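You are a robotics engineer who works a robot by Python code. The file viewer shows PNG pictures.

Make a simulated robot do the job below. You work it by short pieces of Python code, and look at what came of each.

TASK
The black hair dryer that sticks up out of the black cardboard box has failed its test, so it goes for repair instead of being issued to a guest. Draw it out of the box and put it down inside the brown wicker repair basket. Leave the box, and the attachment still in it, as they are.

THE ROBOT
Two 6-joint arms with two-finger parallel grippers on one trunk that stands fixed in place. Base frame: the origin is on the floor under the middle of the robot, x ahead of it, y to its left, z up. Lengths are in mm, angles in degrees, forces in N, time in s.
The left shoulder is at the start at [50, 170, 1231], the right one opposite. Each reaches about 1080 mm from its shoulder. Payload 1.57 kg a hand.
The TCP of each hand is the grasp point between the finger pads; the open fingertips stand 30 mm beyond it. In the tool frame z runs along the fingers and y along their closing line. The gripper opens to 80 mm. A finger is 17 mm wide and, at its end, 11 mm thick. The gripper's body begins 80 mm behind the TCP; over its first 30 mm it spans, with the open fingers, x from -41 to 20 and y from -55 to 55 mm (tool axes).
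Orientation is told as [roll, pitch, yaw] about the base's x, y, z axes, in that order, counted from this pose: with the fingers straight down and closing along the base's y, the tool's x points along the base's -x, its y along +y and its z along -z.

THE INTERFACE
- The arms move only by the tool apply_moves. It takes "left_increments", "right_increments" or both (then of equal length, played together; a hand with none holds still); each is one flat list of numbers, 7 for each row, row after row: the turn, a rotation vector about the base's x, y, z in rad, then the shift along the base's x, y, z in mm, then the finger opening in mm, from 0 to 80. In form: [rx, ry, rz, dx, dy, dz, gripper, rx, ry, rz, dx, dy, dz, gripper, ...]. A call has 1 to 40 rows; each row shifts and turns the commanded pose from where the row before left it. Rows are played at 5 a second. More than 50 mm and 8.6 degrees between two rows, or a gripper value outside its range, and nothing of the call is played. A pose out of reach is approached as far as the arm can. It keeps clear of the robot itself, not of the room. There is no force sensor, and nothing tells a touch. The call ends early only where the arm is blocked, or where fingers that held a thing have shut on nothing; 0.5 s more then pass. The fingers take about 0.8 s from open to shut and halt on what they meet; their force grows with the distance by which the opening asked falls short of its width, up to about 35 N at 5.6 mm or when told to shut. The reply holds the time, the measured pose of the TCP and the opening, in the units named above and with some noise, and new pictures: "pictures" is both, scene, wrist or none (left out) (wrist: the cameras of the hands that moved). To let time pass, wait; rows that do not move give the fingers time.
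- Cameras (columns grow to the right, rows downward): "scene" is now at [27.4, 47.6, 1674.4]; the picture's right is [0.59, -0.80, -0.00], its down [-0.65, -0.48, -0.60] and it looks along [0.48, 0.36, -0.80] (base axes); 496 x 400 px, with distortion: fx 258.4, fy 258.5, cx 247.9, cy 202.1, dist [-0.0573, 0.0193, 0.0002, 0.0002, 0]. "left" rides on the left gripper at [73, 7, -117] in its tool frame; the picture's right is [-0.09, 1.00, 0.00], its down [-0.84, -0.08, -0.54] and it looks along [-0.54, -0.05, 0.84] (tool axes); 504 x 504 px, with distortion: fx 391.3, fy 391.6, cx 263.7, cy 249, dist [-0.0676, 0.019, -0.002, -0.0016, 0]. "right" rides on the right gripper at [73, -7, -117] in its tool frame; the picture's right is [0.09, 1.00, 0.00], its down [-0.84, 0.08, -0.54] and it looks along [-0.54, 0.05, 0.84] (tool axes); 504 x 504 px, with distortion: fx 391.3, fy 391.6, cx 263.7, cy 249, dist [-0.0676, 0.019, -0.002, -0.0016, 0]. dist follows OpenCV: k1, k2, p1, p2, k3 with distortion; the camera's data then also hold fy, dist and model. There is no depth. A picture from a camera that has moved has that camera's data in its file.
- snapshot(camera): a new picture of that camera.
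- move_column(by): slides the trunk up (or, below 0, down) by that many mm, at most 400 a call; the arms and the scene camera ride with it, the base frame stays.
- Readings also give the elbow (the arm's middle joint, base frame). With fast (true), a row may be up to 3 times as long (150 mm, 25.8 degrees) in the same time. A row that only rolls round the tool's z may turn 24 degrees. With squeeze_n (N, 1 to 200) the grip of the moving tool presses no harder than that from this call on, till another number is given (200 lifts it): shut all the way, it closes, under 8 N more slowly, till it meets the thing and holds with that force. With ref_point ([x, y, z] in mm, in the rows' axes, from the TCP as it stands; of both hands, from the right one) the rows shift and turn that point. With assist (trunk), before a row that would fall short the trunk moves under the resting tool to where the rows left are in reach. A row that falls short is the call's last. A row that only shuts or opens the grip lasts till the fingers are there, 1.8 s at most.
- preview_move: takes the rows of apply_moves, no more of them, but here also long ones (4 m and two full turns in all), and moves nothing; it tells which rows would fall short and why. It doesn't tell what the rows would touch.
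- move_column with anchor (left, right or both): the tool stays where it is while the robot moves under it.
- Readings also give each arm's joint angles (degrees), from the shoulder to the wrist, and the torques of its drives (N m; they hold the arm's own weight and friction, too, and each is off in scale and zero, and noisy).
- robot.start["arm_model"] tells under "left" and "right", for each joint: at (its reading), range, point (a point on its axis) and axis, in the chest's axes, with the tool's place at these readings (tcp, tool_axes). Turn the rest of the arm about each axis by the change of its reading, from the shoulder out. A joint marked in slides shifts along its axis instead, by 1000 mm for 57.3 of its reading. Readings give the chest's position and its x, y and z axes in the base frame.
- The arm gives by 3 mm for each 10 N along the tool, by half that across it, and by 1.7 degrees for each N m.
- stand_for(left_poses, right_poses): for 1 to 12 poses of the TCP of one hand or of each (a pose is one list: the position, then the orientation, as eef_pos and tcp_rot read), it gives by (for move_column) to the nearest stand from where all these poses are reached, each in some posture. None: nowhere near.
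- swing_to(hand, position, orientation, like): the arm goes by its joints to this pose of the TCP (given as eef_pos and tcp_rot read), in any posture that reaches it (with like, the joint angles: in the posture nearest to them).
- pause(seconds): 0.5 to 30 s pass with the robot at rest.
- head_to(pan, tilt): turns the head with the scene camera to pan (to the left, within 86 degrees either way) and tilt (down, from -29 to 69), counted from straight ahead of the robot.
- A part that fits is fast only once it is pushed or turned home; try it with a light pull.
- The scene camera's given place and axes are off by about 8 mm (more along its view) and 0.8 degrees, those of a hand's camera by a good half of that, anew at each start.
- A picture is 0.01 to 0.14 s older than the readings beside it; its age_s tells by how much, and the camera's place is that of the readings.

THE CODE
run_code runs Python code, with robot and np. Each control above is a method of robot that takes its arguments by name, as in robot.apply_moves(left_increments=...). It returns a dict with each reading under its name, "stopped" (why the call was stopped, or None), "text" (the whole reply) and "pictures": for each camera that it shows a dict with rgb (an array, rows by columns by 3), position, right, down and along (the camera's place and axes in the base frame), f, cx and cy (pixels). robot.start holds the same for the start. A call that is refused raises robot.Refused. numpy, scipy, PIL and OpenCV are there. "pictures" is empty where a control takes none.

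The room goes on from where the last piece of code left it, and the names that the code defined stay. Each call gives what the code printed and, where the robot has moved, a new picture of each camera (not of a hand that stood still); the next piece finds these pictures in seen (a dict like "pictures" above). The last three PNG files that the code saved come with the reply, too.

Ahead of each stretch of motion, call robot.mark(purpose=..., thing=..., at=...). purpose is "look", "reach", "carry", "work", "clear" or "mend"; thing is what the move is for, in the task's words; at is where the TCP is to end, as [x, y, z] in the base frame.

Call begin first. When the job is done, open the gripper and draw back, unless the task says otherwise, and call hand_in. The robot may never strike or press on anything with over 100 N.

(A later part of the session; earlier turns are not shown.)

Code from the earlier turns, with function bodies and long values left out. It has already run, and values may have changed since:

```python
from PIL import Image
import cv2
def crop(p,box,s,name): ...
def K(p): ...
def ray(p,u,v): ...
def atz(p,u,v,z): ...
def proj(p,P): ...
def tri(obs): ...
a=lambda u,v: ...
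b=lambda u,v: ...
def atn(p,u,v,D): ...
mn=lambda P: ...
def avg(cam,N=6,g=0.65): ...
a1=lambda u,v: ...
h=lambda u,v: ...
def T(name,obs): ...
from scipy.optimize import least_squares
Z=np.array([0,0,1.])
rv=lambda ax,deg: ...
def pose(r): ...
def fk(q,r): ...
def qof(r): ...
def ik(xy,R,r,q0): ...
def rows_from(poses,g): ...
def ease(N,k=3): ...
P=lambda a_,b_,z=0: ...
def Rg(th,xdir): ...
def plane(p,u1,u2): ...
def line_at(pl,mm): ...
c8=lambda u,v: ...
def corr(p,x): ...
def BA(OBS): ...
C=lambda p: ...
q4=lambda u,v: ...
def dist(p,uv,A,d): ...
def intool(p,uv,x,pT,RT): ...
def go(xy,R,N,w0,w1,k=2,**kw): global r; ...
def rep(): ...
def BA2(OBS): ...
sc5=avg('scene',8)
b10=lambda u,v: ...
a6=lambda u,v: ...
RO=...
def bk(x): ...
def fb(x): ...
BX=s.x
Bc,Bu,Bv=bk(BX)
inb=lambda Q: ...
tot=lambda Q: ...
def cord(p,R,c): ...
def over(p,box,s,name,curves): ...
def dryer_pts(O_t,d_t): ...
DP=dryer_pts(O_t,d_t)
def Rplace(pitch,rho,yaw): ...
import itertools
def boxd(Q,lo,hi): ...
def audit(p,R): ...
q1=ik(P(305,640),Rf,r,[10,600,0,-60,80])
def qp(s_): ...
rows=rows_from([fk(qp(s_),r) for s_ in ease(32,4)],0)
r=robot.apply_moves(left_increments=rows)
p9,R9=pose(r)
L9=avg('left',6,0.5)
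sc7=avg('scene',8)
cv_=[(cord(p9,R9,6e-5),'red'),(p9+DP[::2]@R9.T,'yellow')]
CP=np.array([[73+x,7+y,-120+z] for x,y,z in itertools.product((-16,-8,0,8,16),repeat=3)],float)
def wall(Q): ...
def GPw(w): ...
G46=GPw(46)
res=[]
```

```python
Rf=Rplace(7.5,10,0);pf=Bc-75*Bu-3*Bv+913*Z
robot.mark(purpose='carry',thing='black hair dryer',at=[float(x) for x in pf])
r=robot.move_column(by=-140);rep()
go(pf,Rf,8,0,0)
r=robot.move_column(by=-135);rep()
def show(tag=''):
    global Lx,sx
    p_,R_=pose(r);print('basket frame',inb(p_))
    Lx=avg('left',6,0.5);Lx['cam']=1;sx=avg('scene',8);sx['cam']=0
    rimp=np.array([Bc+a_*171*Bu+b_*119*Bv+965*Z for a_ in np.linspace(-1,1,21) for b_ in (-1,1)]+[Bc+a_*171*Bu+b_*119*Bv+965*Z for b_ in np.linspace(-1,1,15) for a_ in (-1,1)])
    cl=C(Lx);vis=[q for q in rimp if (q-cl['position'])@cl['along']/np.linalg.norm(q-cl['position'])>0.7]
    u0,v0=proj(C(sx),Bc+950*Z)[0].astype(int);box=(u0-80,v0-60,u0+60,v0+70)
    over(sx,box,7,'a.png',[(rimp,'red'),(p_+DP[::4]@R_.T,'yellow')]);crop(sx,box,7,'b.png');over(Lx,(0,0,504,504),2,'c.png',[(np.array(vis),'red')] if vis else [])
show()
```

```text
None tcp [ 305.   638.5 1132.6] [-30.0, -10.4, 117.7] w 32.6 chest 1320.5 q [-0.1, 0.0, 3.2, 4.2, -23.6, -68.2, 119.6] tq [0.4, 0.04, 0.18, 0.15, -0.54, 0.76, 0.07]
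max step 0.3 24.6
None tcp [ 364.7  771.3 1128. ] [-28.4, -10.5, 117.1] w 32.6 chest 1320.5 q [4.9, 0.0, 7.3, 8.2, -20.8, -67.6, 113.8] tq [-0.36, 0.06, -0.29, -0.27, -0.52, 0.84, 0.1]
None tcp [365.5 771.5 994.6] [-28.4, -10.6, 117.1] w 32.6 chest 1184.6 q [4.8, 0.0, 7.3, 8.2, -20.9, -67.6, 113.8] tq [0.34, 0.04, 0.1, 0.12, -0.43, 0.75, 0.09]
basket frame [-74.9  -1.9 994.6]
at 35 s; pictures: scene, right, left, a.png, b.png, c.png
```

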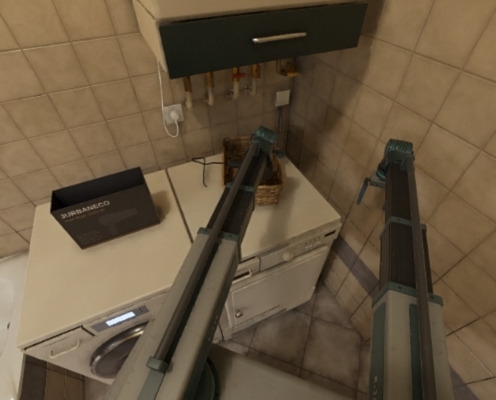

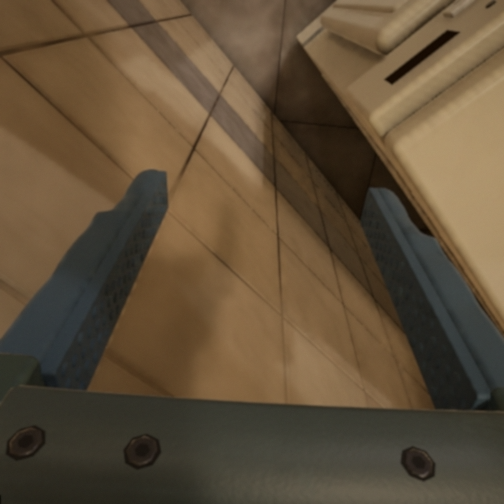

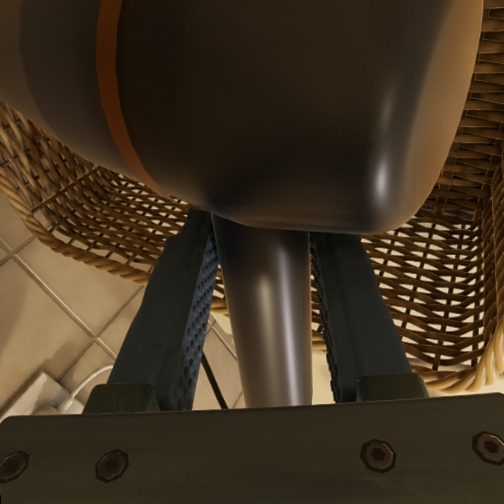

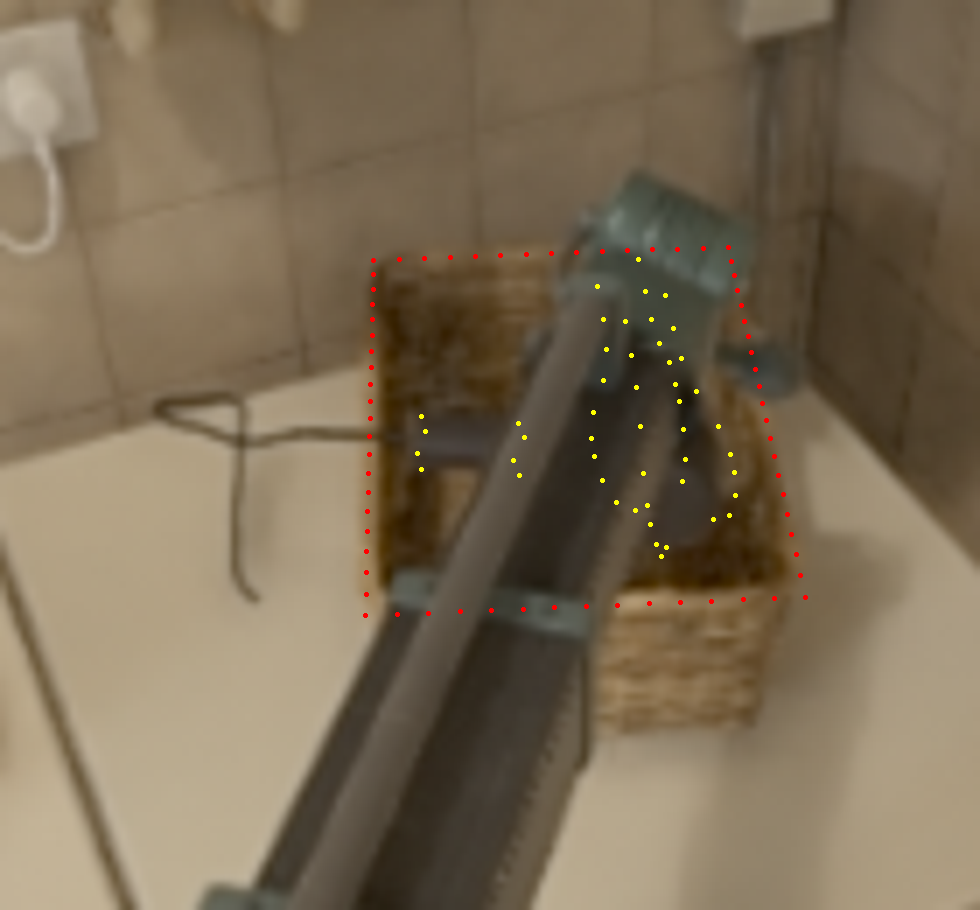

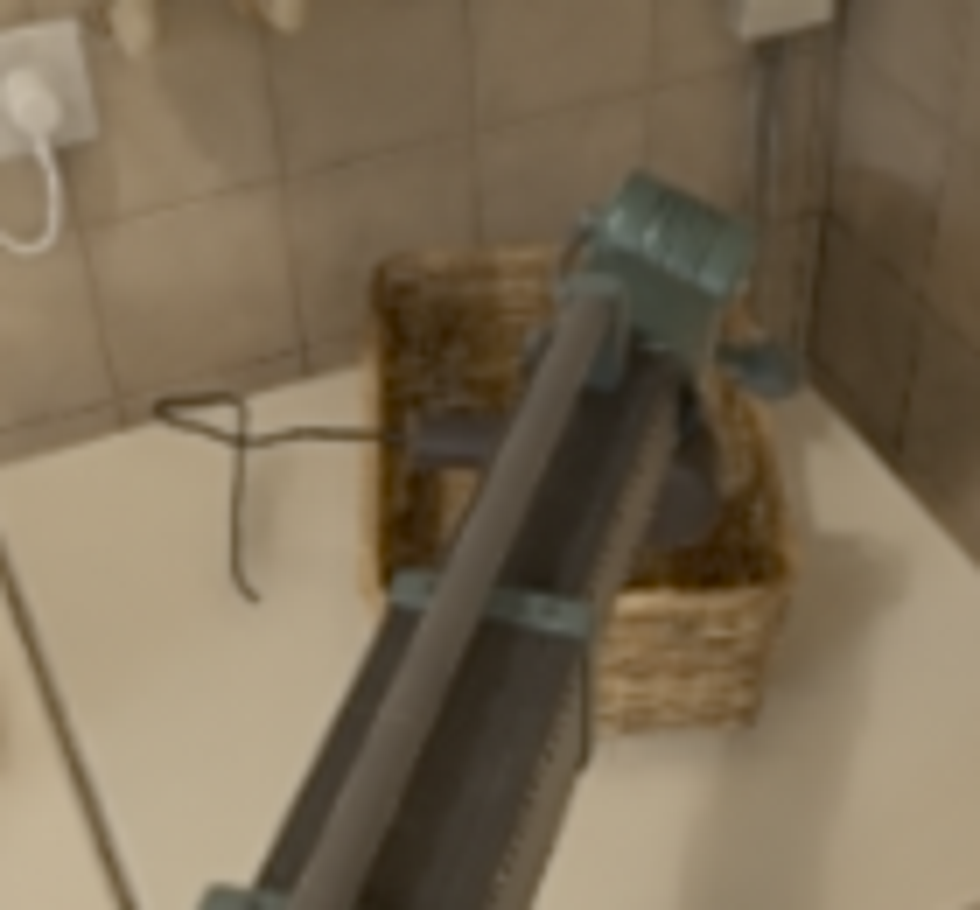

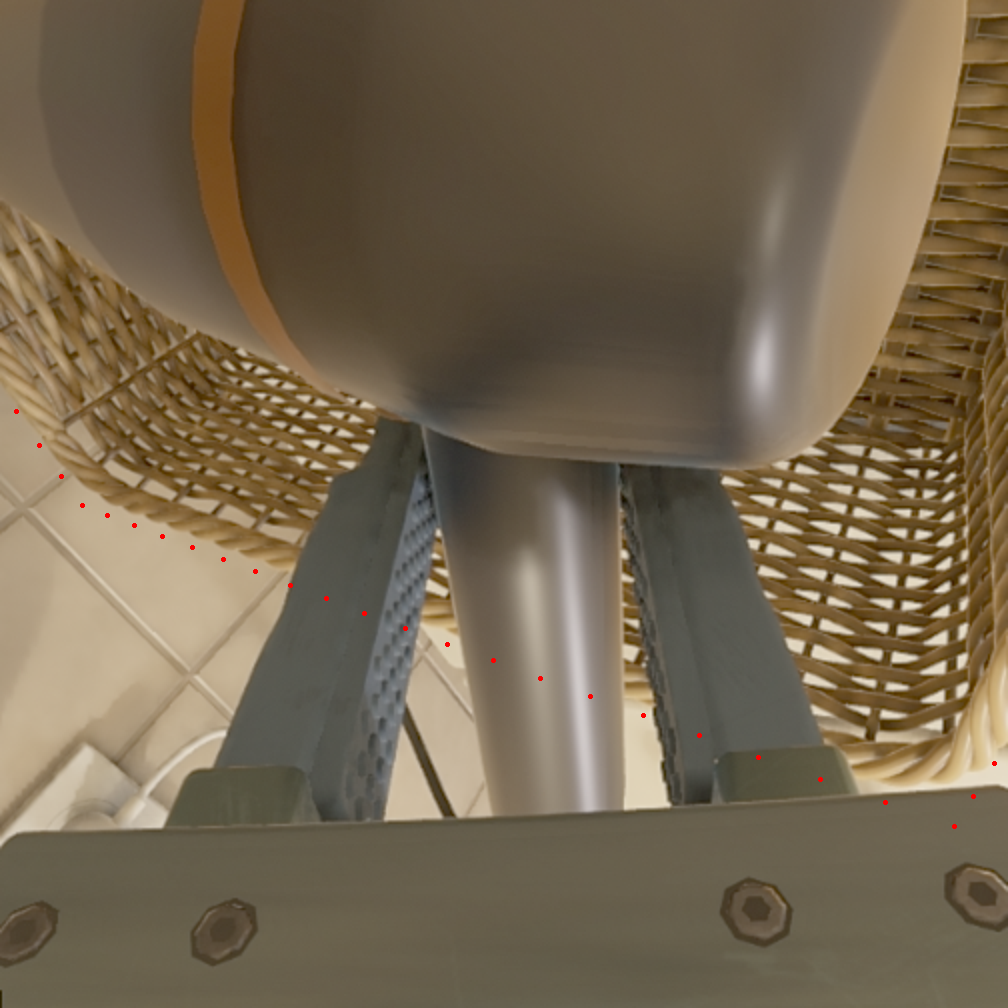

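```python
L10=Lx;sc10=sx
RO+=[(L10,h(160,513),3),(L10,h(275,555),3),(L10,h(636,690),3),(L10,h(835,755),3),(L10,h(10,368),2),(L10,h(45,425),2),(L10,h(995,715),0)]
s=least_squares(fb,BX);print(s.x,s.fun);BX2=s.x
c2,u2,v2=bk(BX2);print(inb(c2))
for z in (842,850): print([inb(atz(C(L10),*h(*uv),z)) for uv in [(950,435),(880,430),(1000,340)]])
```

```text
[398.8 845.9  22.7 349.5 241.3 955.2] [ 2.2  2.9 -0.9 -0.8  1.8  1.5  0.3  1.   1.7  2.7 -0.5 -1.2  2.2  2.1
 -0.7  0.3 -2.5 -0.9  0.9 -0.3 -0.5 -0.3  0.6  0.5  0.2  0.9  0.8 -1.8
 -0.4 -3.  -1.  -0.5]
[6.6 0.2 0. ]
[array([-149.1,  -91.3,  842. ]), array([-126.9,  -95. ,  842. ]), array([-154.5,  -52.7,  842. ])]
[array([-148.5,  -85.2,  850. ]), array([-127.1,  -88.7,  850. ]), array([-153.7,  -47.9,  850. ])]
at 35 s; pictures: none, as the robot has not moved
```

```python
r=robot.move_column(by=-81);rep();show()
```

```text
None tcp [365.2 772.1 913.8] [-29.5, -10.6, 117.0] w 32.7 chest 1103.6 q [4.7, 0.0, 7.2, 8.1, -21.4, -66.6, 114.0] tq [2.03, 0.05, -0.37, -0.37, -0.23, -0.22, 0.17]
basket frame [-74.5  -2.4 913.8]
at 37 s; pictures: scene, right, left, a.png, b.png, c.png
```

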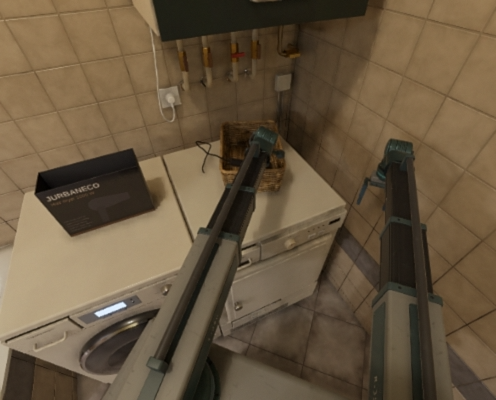

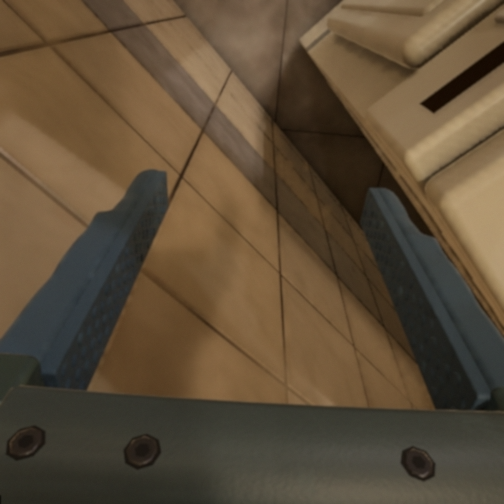

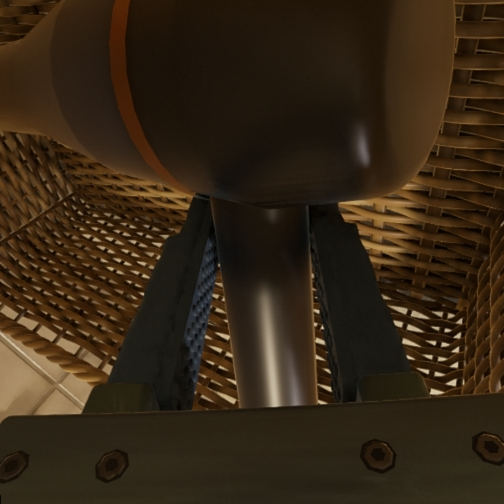

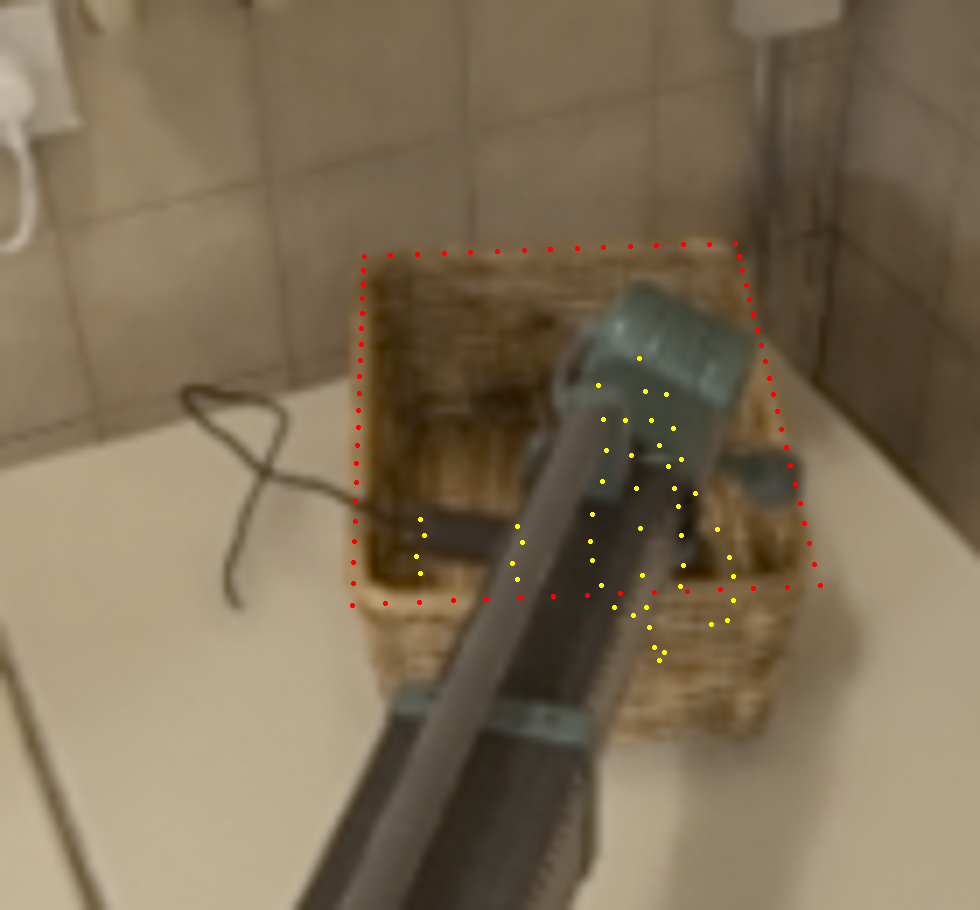

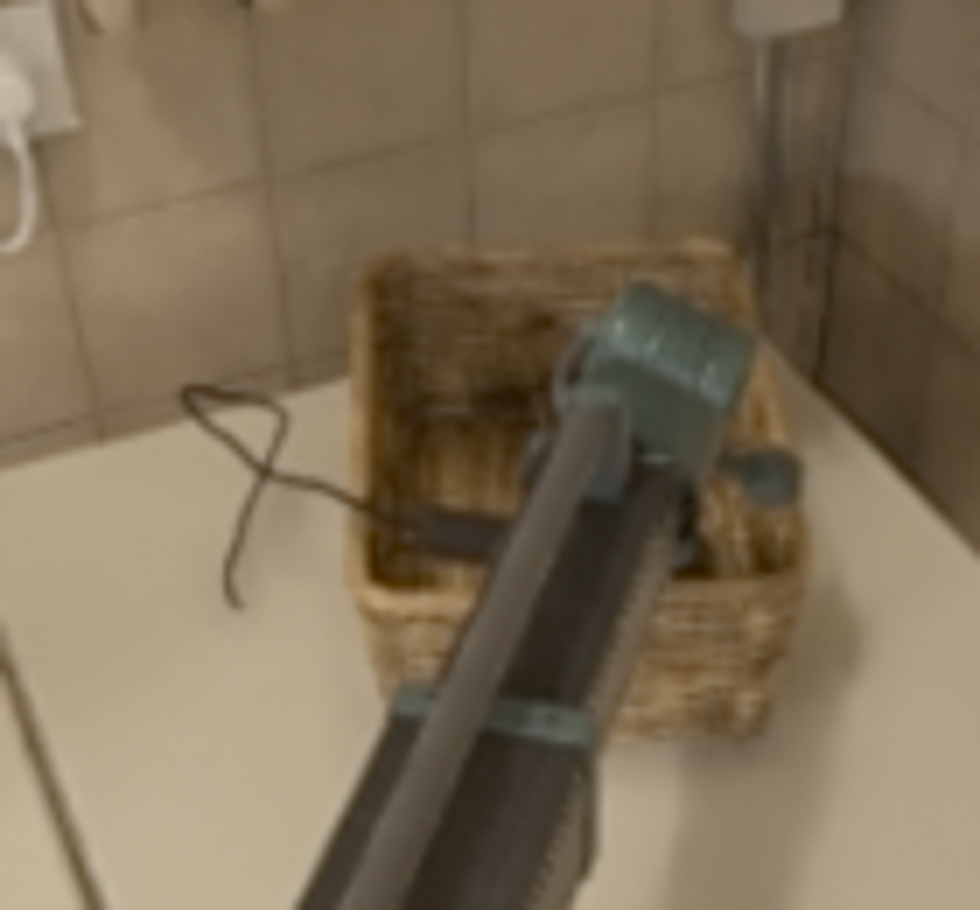

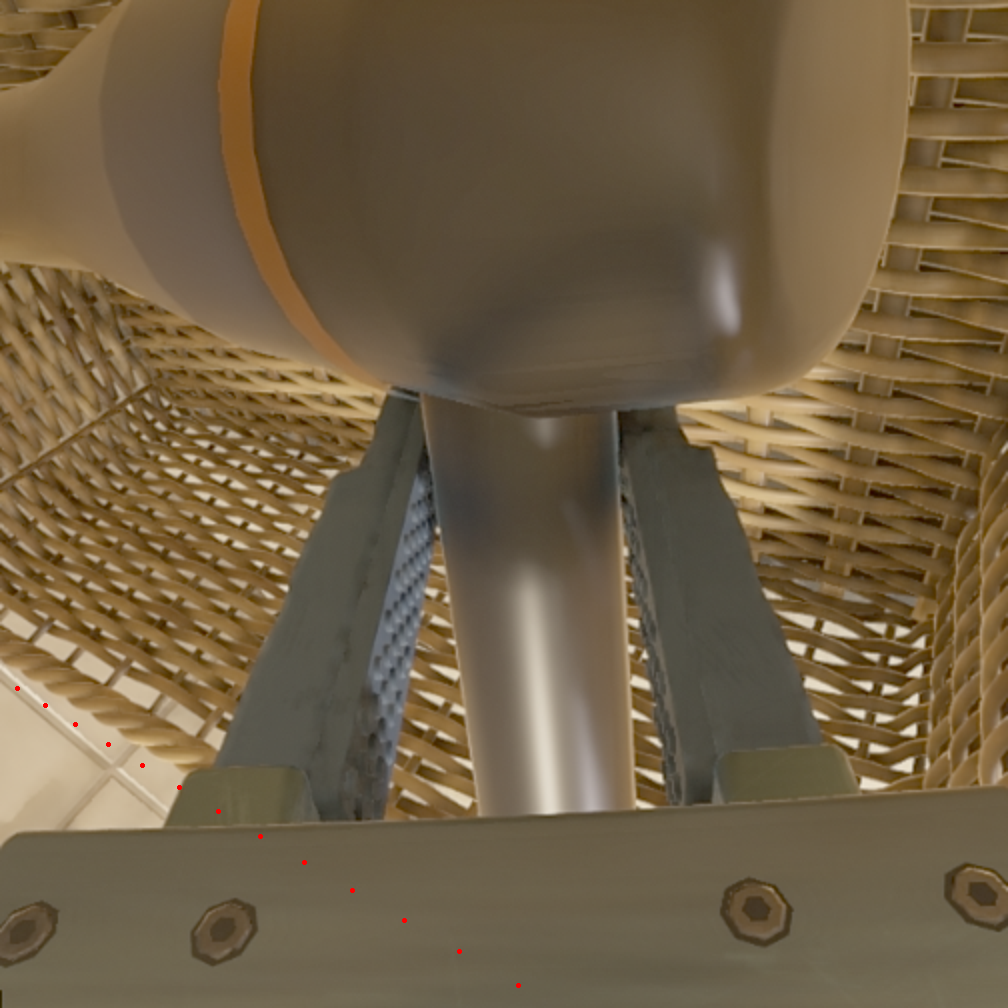

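```python
L11=Lx;p11,R11=pose(r)
camT=dict(C(L11));camT['position']=np.array([73,7,-117.])
for k in ('right','down','along'): camT[k]=R11.T@C(L11)[k]
# handle silhouettes before/after -> pivot
for nm,sl_ in dict(before=[(440,525),(493,812),(619,520),(622,805)],after=[(440,525),(479,812),(620,520),(634,805),(423,400),(617,415)]).items():
    s=least_squares(lambda x:[dist(camT,h(*uv),np.array([0,x[0],x[1]]),np.array([1,x[2],x[3]]))-16.3 for uv in sl_],[0,3,0,0]);print(nm,s.x.round(3).tolist())
print(T('floor corner',[(C(L10),*h(955,435)),(C(L11),*h(925,610))]))
for ang in (6,9,12):
    Q=p11+((DP-[0,0,3])@rv([0,-1,0],ang).T+[0,0,3])@R11.T
    print(ang,Q[:96,2].min(),Q[144:160,2].min(),inb(Q[144:160].mean(0)),inb(Q[-16:].mean(0)))
g0=cv2.cvtColor(L10['rgb'],cv2.COLOR_RGB2GRAY).astype(np.float32);g1=cv2.cvtColor(L11['rgb'],cv2.COLOR_RGB2GRAY).astype(np.float32)
g0-=cv2.GaussianBlur(g0,(0,0),8);g1-=cv2.GaussianBlur(g1,(0,0),12)
uv=np.array([(u,v) for u in range(452,480,1) for v in range(155,205,1)],float)
D=np.array([ray(C(L10),*x) for x in uv]);o=C(L10)['position'];res=[]
for z in range(826,870,2):
    w=proj(C(L11),o+D*((z-o[2])/D[:,2])[:,None]).astype(np.float32)
    res.append((max(np.corrcoef(g0[uv[:,1].astype(int),uv[:,0].astype(int)],cv2.remap(g1,w[None,:,0]+dx,w[None,:,1]+dy,1)[0])[0,1] for dx in np.arange(-4,4.1,1,dtype=np.float32) for dy in np.arange(-1,1.1,1,dtype=np.float32)).round(3).item(),z))
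print(sorted(res)[::-1][:5])
```

```text
before [-0.294, 1.356, 0.011, -0.045]
after [-0.131, 1.484, 0.002, 0.229]
floor corner [688.4 363.5 831.7] [246.7 738.3 831.7] [0.1, 0.1]
[688.4 363.5 831.7]
6 853.7549416210052 851.0791769812331 [143.4  37.8 873.8] [-82.2 -84.3 934.4]
9 851.4383927550216 849.7092526124804 [144.5  30.5 872.5] [-84.3 -82.9 938.1]
12 849.1075109550345 848.7200879312334 [145.3  23.2 871.6] [-86.3 -81.2 941.6]
[(0.759, 830), (0.751, 836), (0.748, 832), (0.737, 834), (0.639, 828)]
at 37 s; pictures: none, as the robot has not moved
```

```python
robot.mark(purpose='carry',thing='black hair dryer',at=[float(x) for x in p11-10*Z])
r=robot.move_column(by=-10);rep();show()
```

```text
None tcp [363.1 771.5 905.7] [-29.8, -10.2, 117.5] w 32.7 chest 1092.9 q [4.8, 0.0, 7.2, 8.1, -21.3, -66.3, 114.5] tq [0.02, 0.04, -0.88, -0.85, 0.77, -1.04, -0.2]
basket frame [-75.8  -4.1 905.7]
at 38 s; pictures: scene, right, left, a.png, b.png, c.png
```

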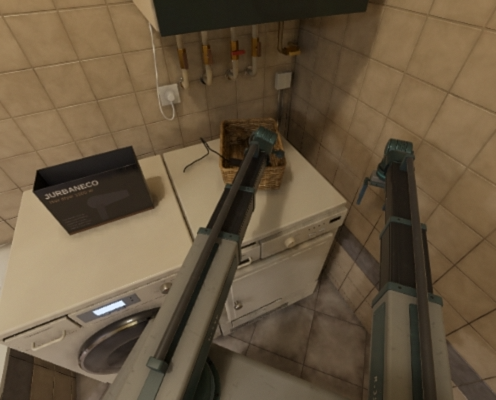

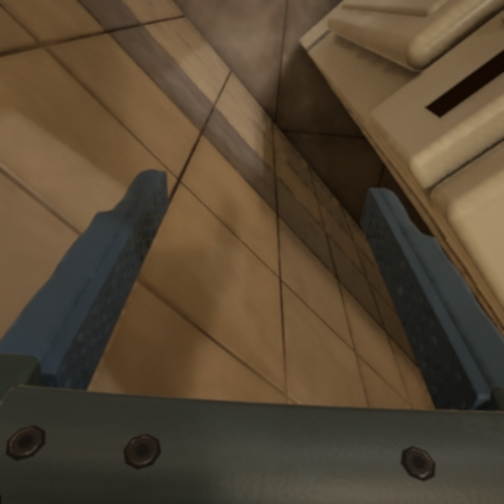

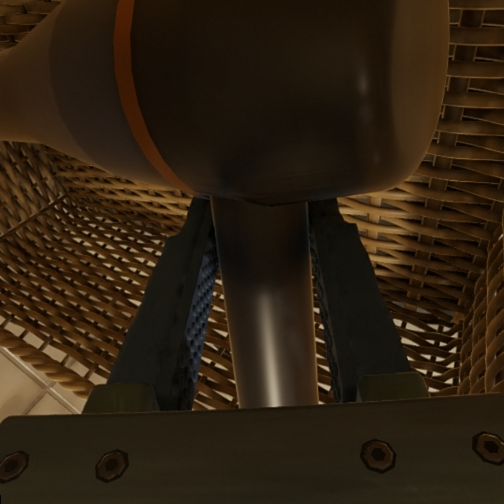

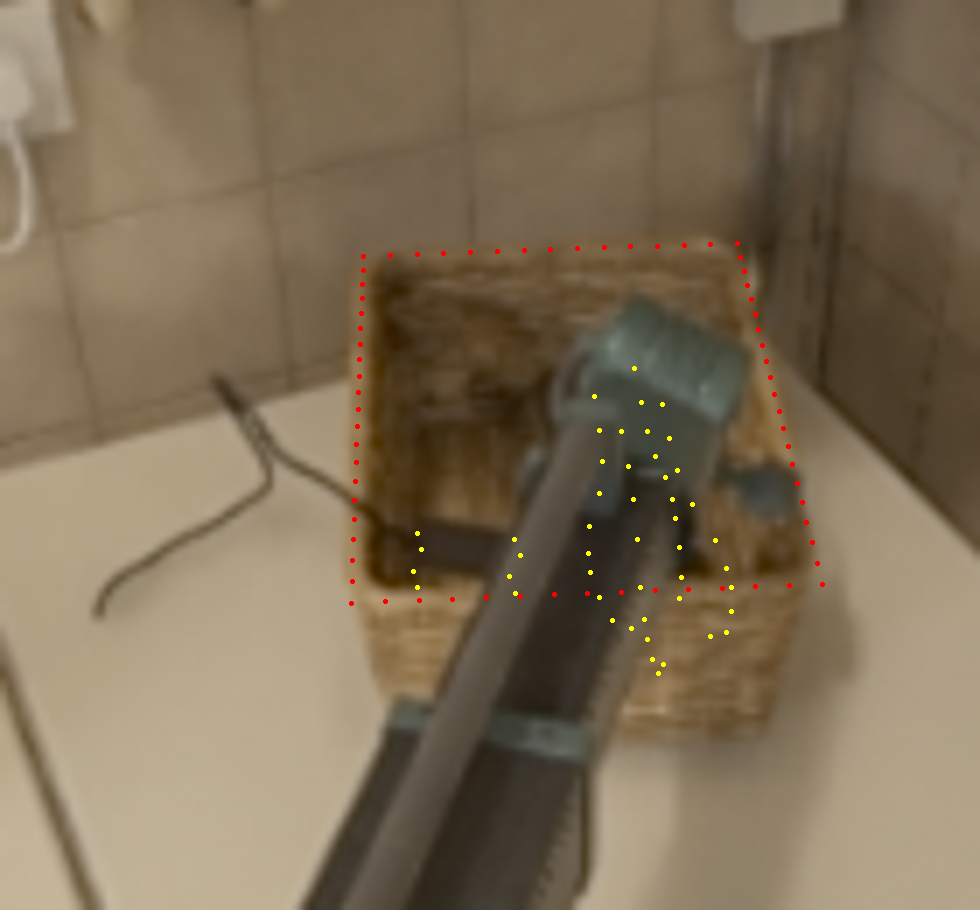

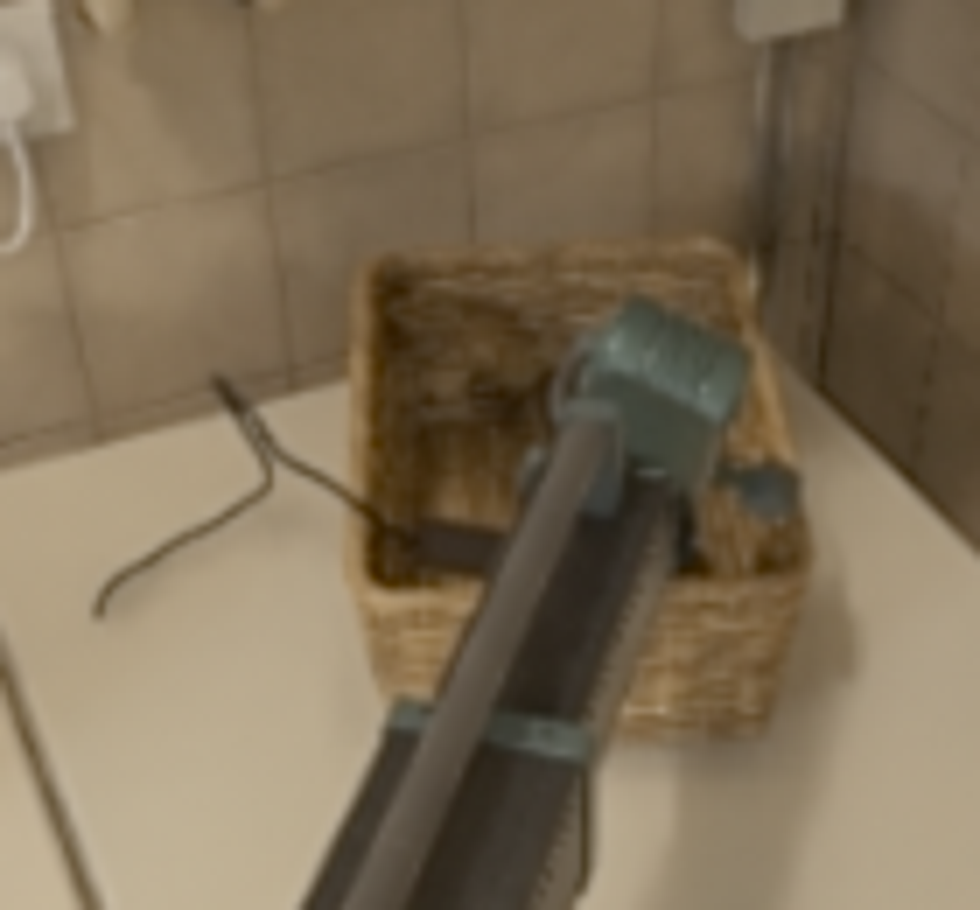

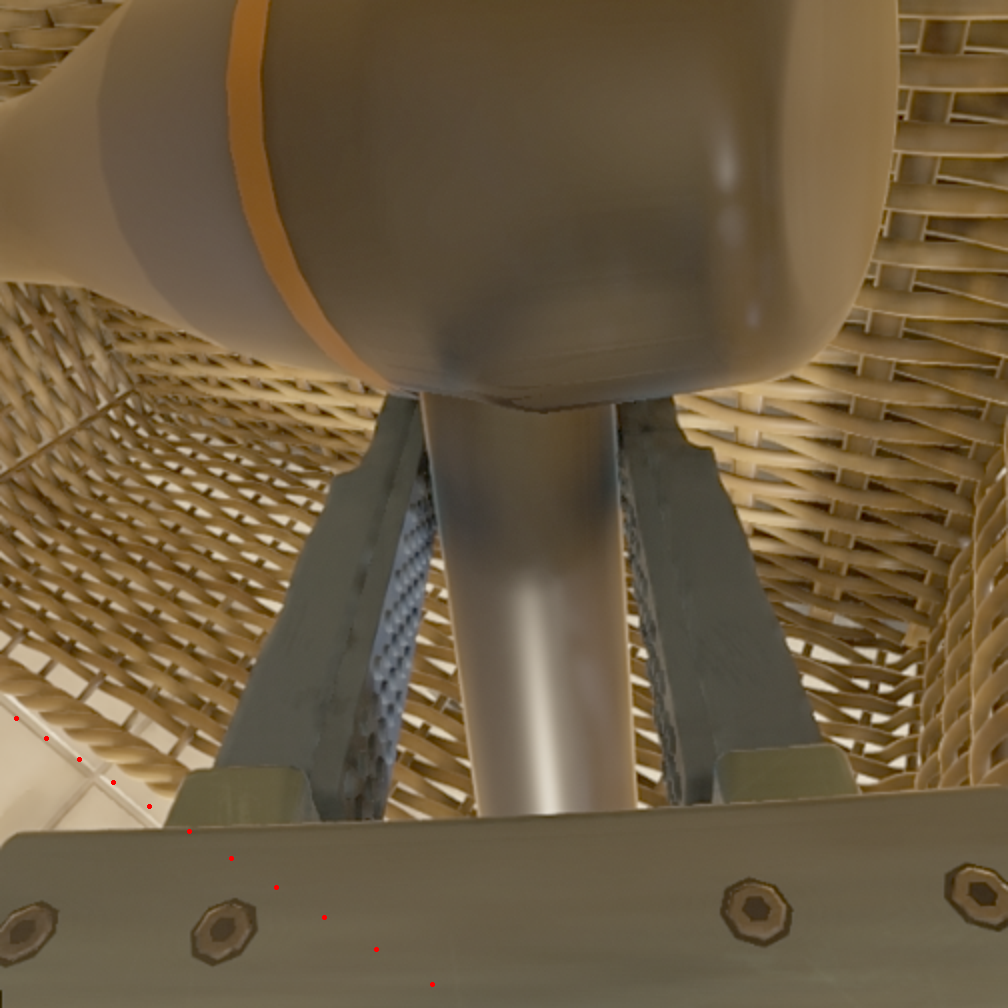

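```python
robot.mark(purpose='clear',thing='black hair dryer',at=[float(x) for x in pose(r)[0]])
r=robot.apply_moves(left_increments=[0,0,0,0,0,0,56]);rep();show()
```

```text
None tcp [365.5 772.7 901.3] [-28.4, -10.7, 117.3] w 56.4 chest 1094.7 q [4.8, 0.0, 7.3, 8.2, -20.9, -67.7, 114.0] tq [0.25, 0.05, 0.22, 0.16, -0.2, 0.26, -0.03]
basket frame [-73.9  -2.4 901.3]
at 40 s; pictures: scene, left, a.png, b.png, c.png
```

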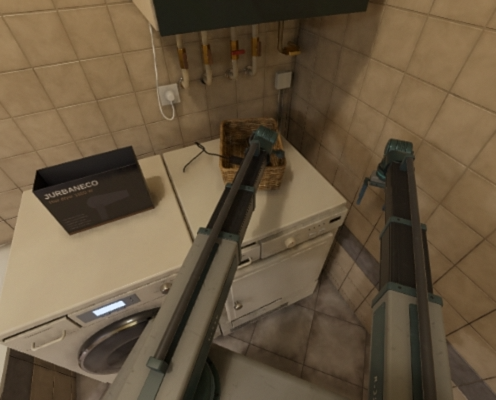

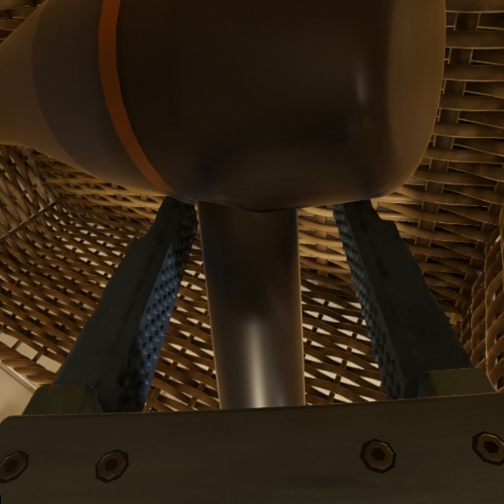

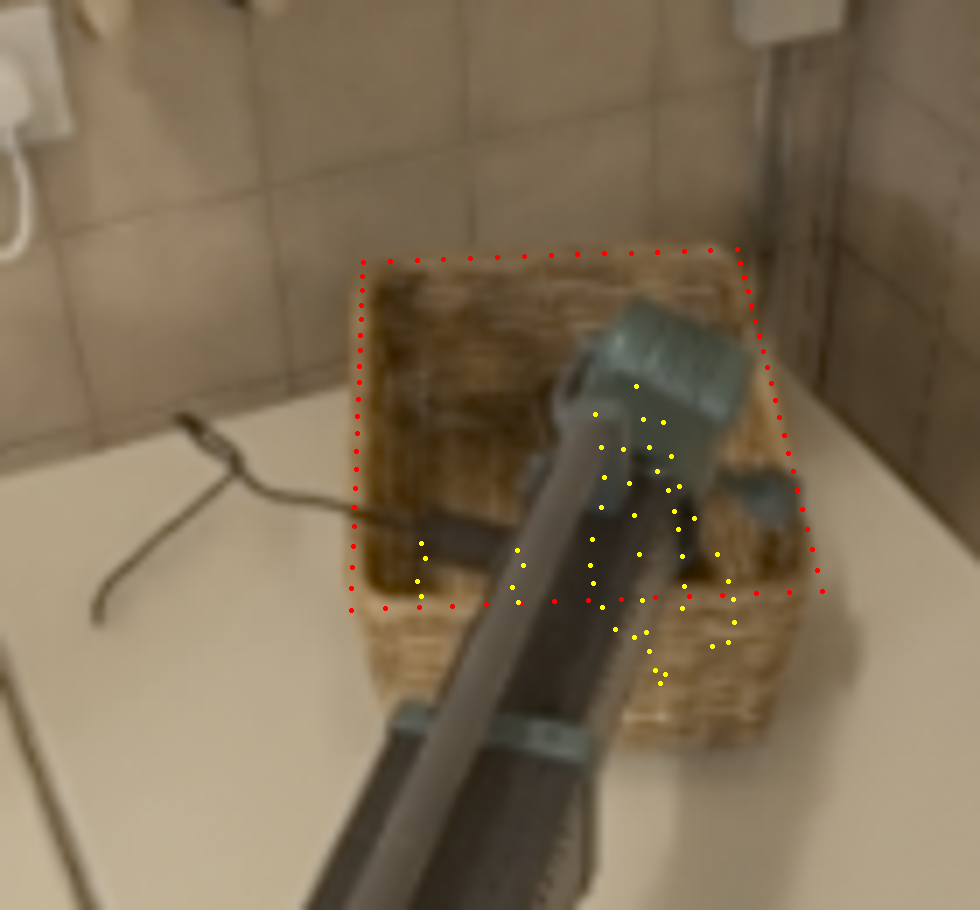

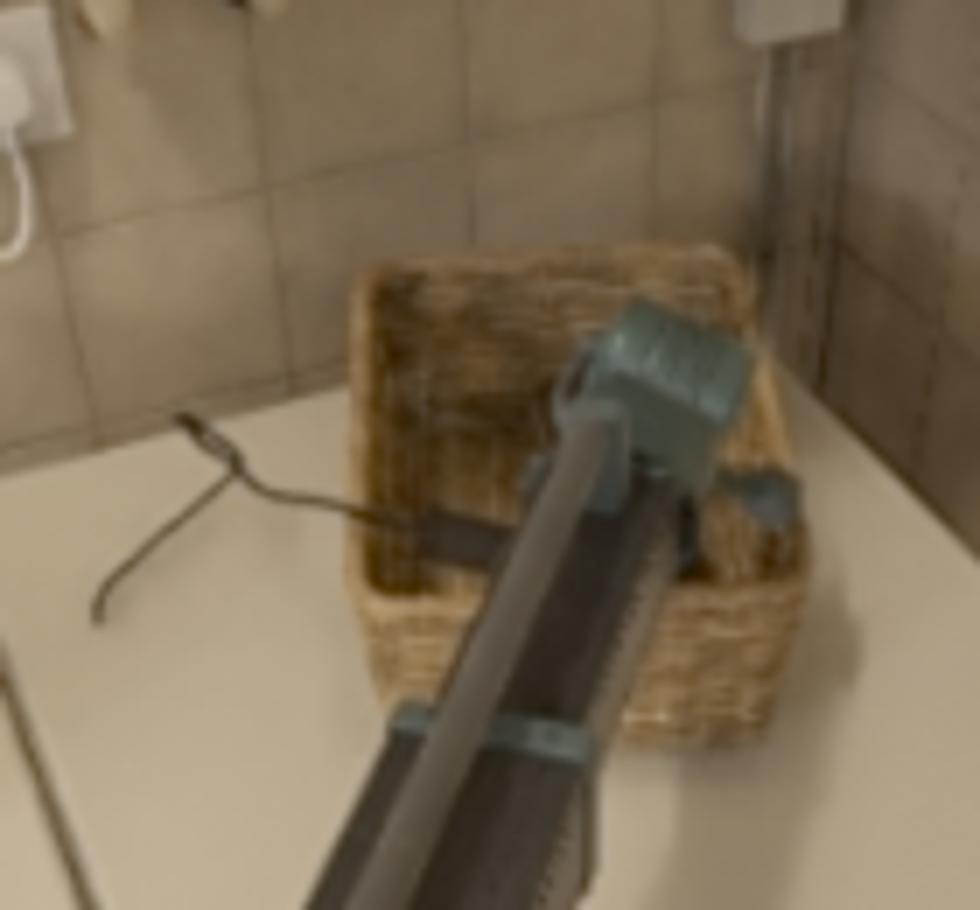

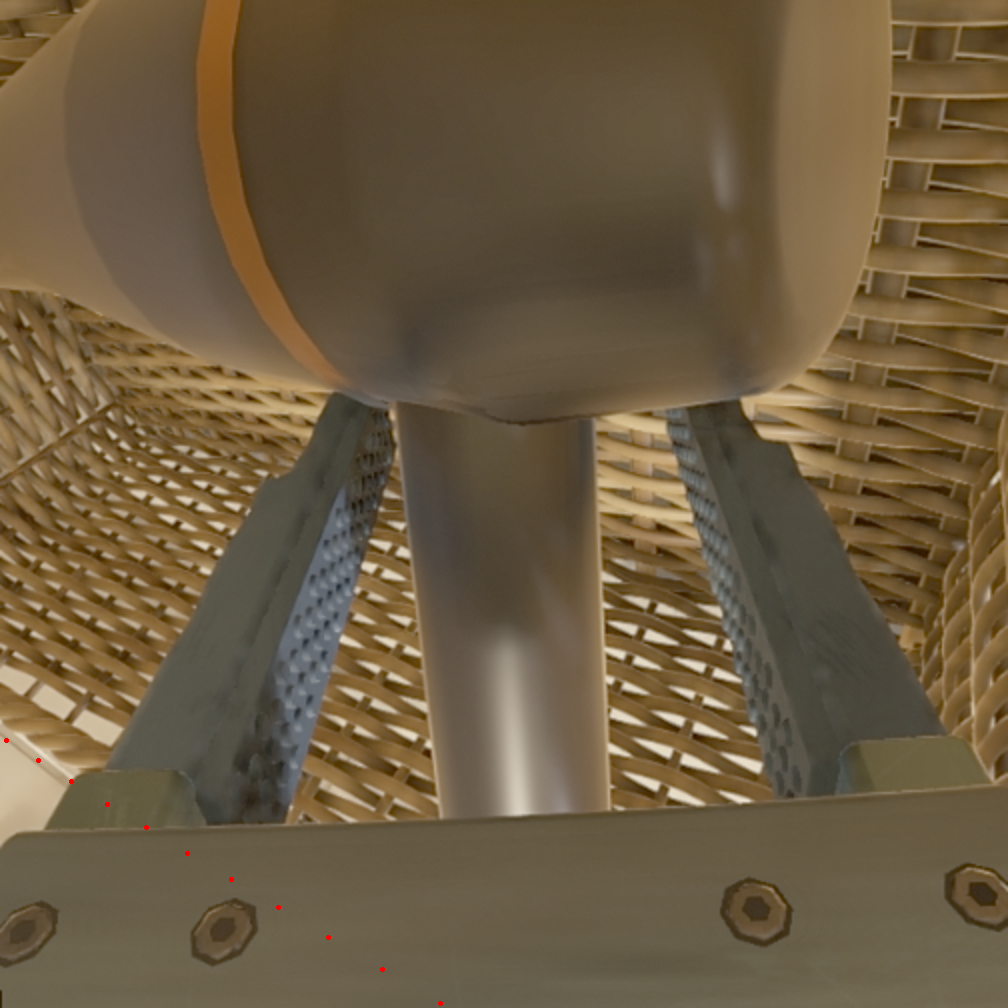

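```python
robot.mark(purpose='clear',thing='black hair dryer',at=[float(x) for x in pose(r)[0]+156*Z])
r=robot.move_column(by=26);rep()
r=robot.apply_moves(left_increments=[0,0,0,0,0,0,80]);rep()
r=robot.move_column(by=130);rep();show()
```

```text
None tcp [363.9 770.7 927.3] [-28.2, -10.6, 117.2] w 56.4 chest 1120.1 q [4.9, 0.0, 7.3, 8.2, -20.9, -67.8, 113.8] tq [0.06, 0.06, -0.36, -0.36, -0.34, 0.35, 0.03]
None tcp [364.1 770.5 927.3] [-28.2, -10.7, 117.2] w 80.0 chest 1120.1 q [4.8, 0.0, 7.3, 8.2, -20.9, -67.9, 113.8] tq [0.04, 0.06, 0.2, 0.13, -0.29, 0.33, 0.01]
None tcp [ 364.1  772.2 1059.7] [-28.1, -10.6, 117.2] w 80.0 chest 1251.8 q [4.8, 0.0, 7.3, 8.2, -20.8, -68.0, 113.9] tq [-0.42, 0.08, -0.06, -0.16, -0.26, 0.31, 0.0]
basket frame [ -74.8   -3.4 1059.7]
at 44 s; pictures: scene, right, left, a.png, b.png, c.png
```

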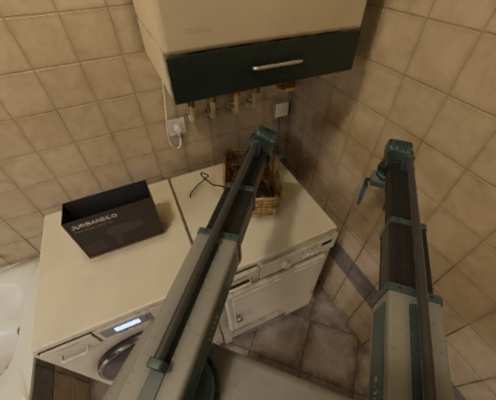

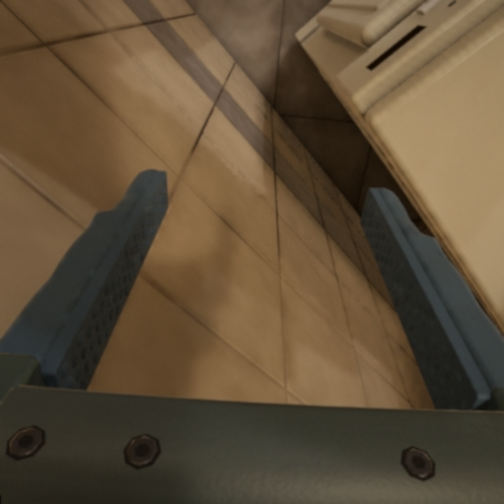

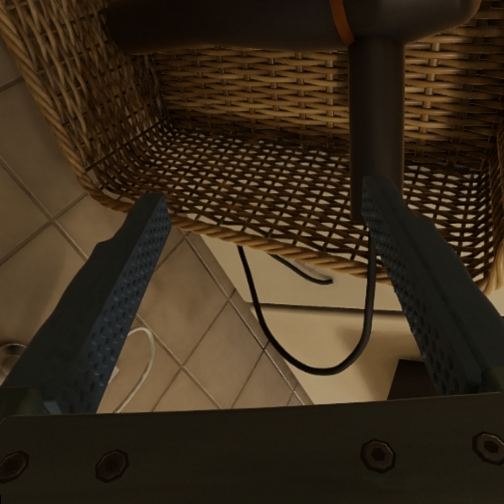

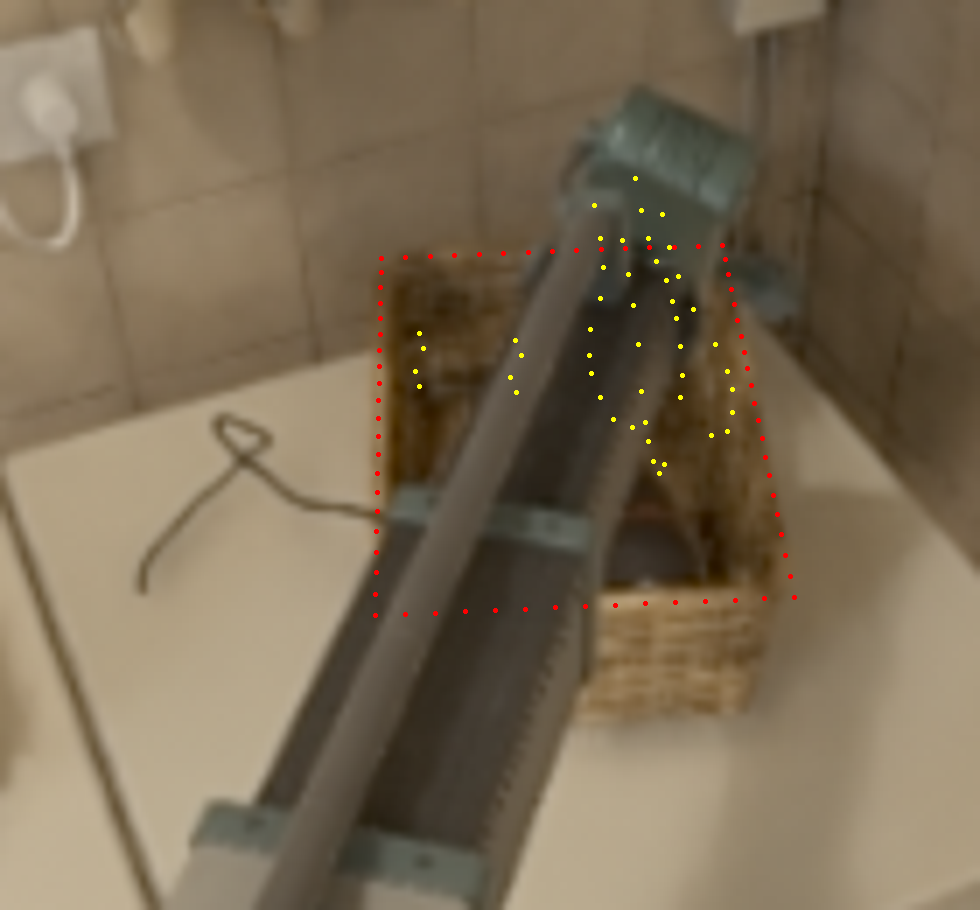

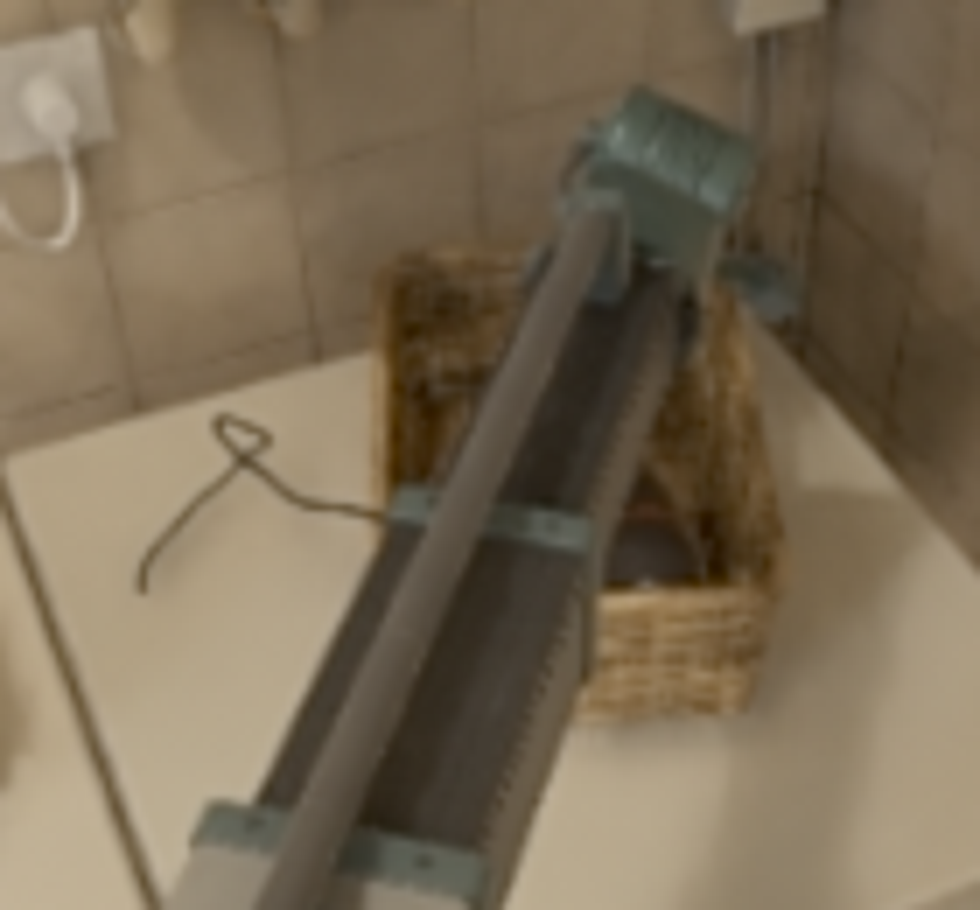

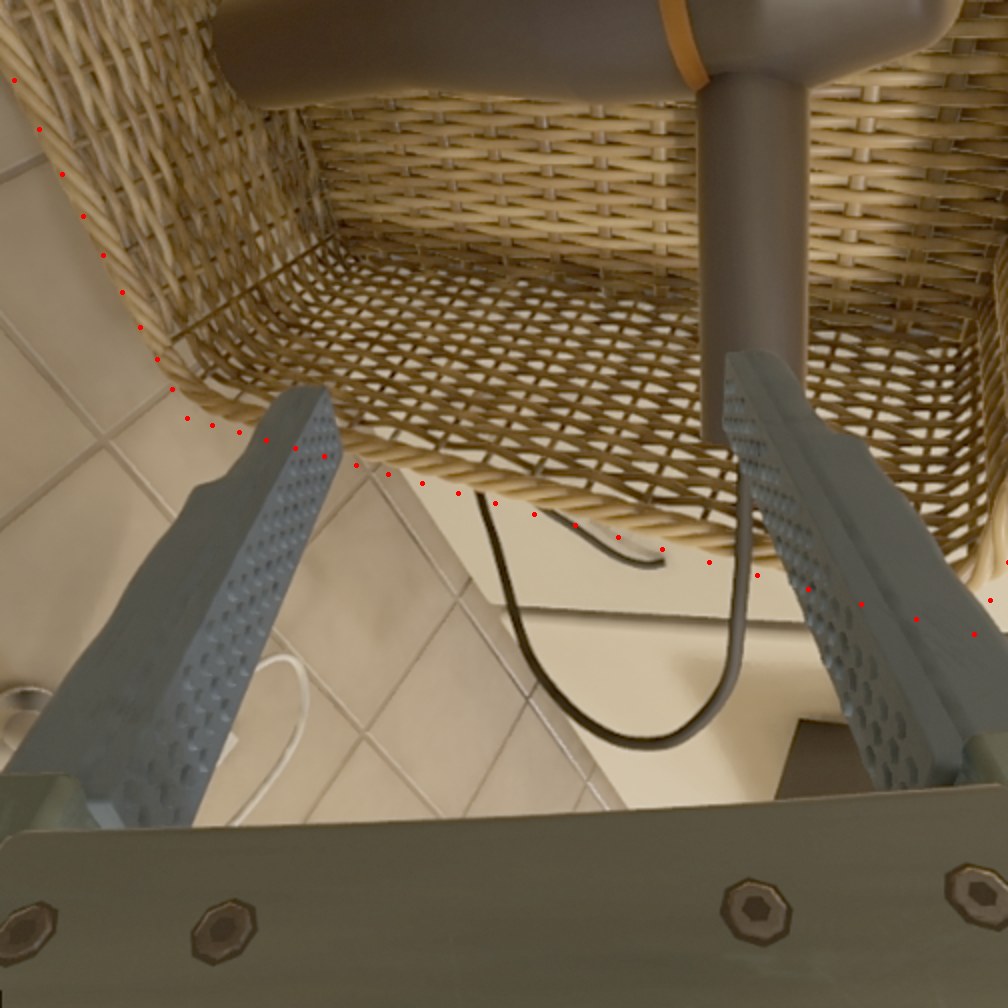

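```python
q=qof(r);q[1]-=160;pe,Re=fk(q,r)
robot.mark(purpose='clear',thing='black hair dryer',at=[float(x) for x in pe])
go(pe,Re,7,80,80)
sx=avg('scene',8);sx['cam']=0
Image.fromarray(np.vstack([sc5['rgb'][135:265,50:300],sx['rgb'][135:265,50:300]])).resize((1000,1040),Image.BICUBIC).save('a.png')
```

```text
max step 0.0 32.4
None tcp [ 258.9  652.2 1058. ] [-28.1, -10.6, 117.2] w 80.0 chest 1251.0 q [4.8, 0.0, 2.7, 3.6, -20.8, -67.9, 113.8] tq [0.36, 0.04, 0.18, 0.08, -0.24, 0.24, -0.01]
at 45 s; pictures: scene, left, a.png
```

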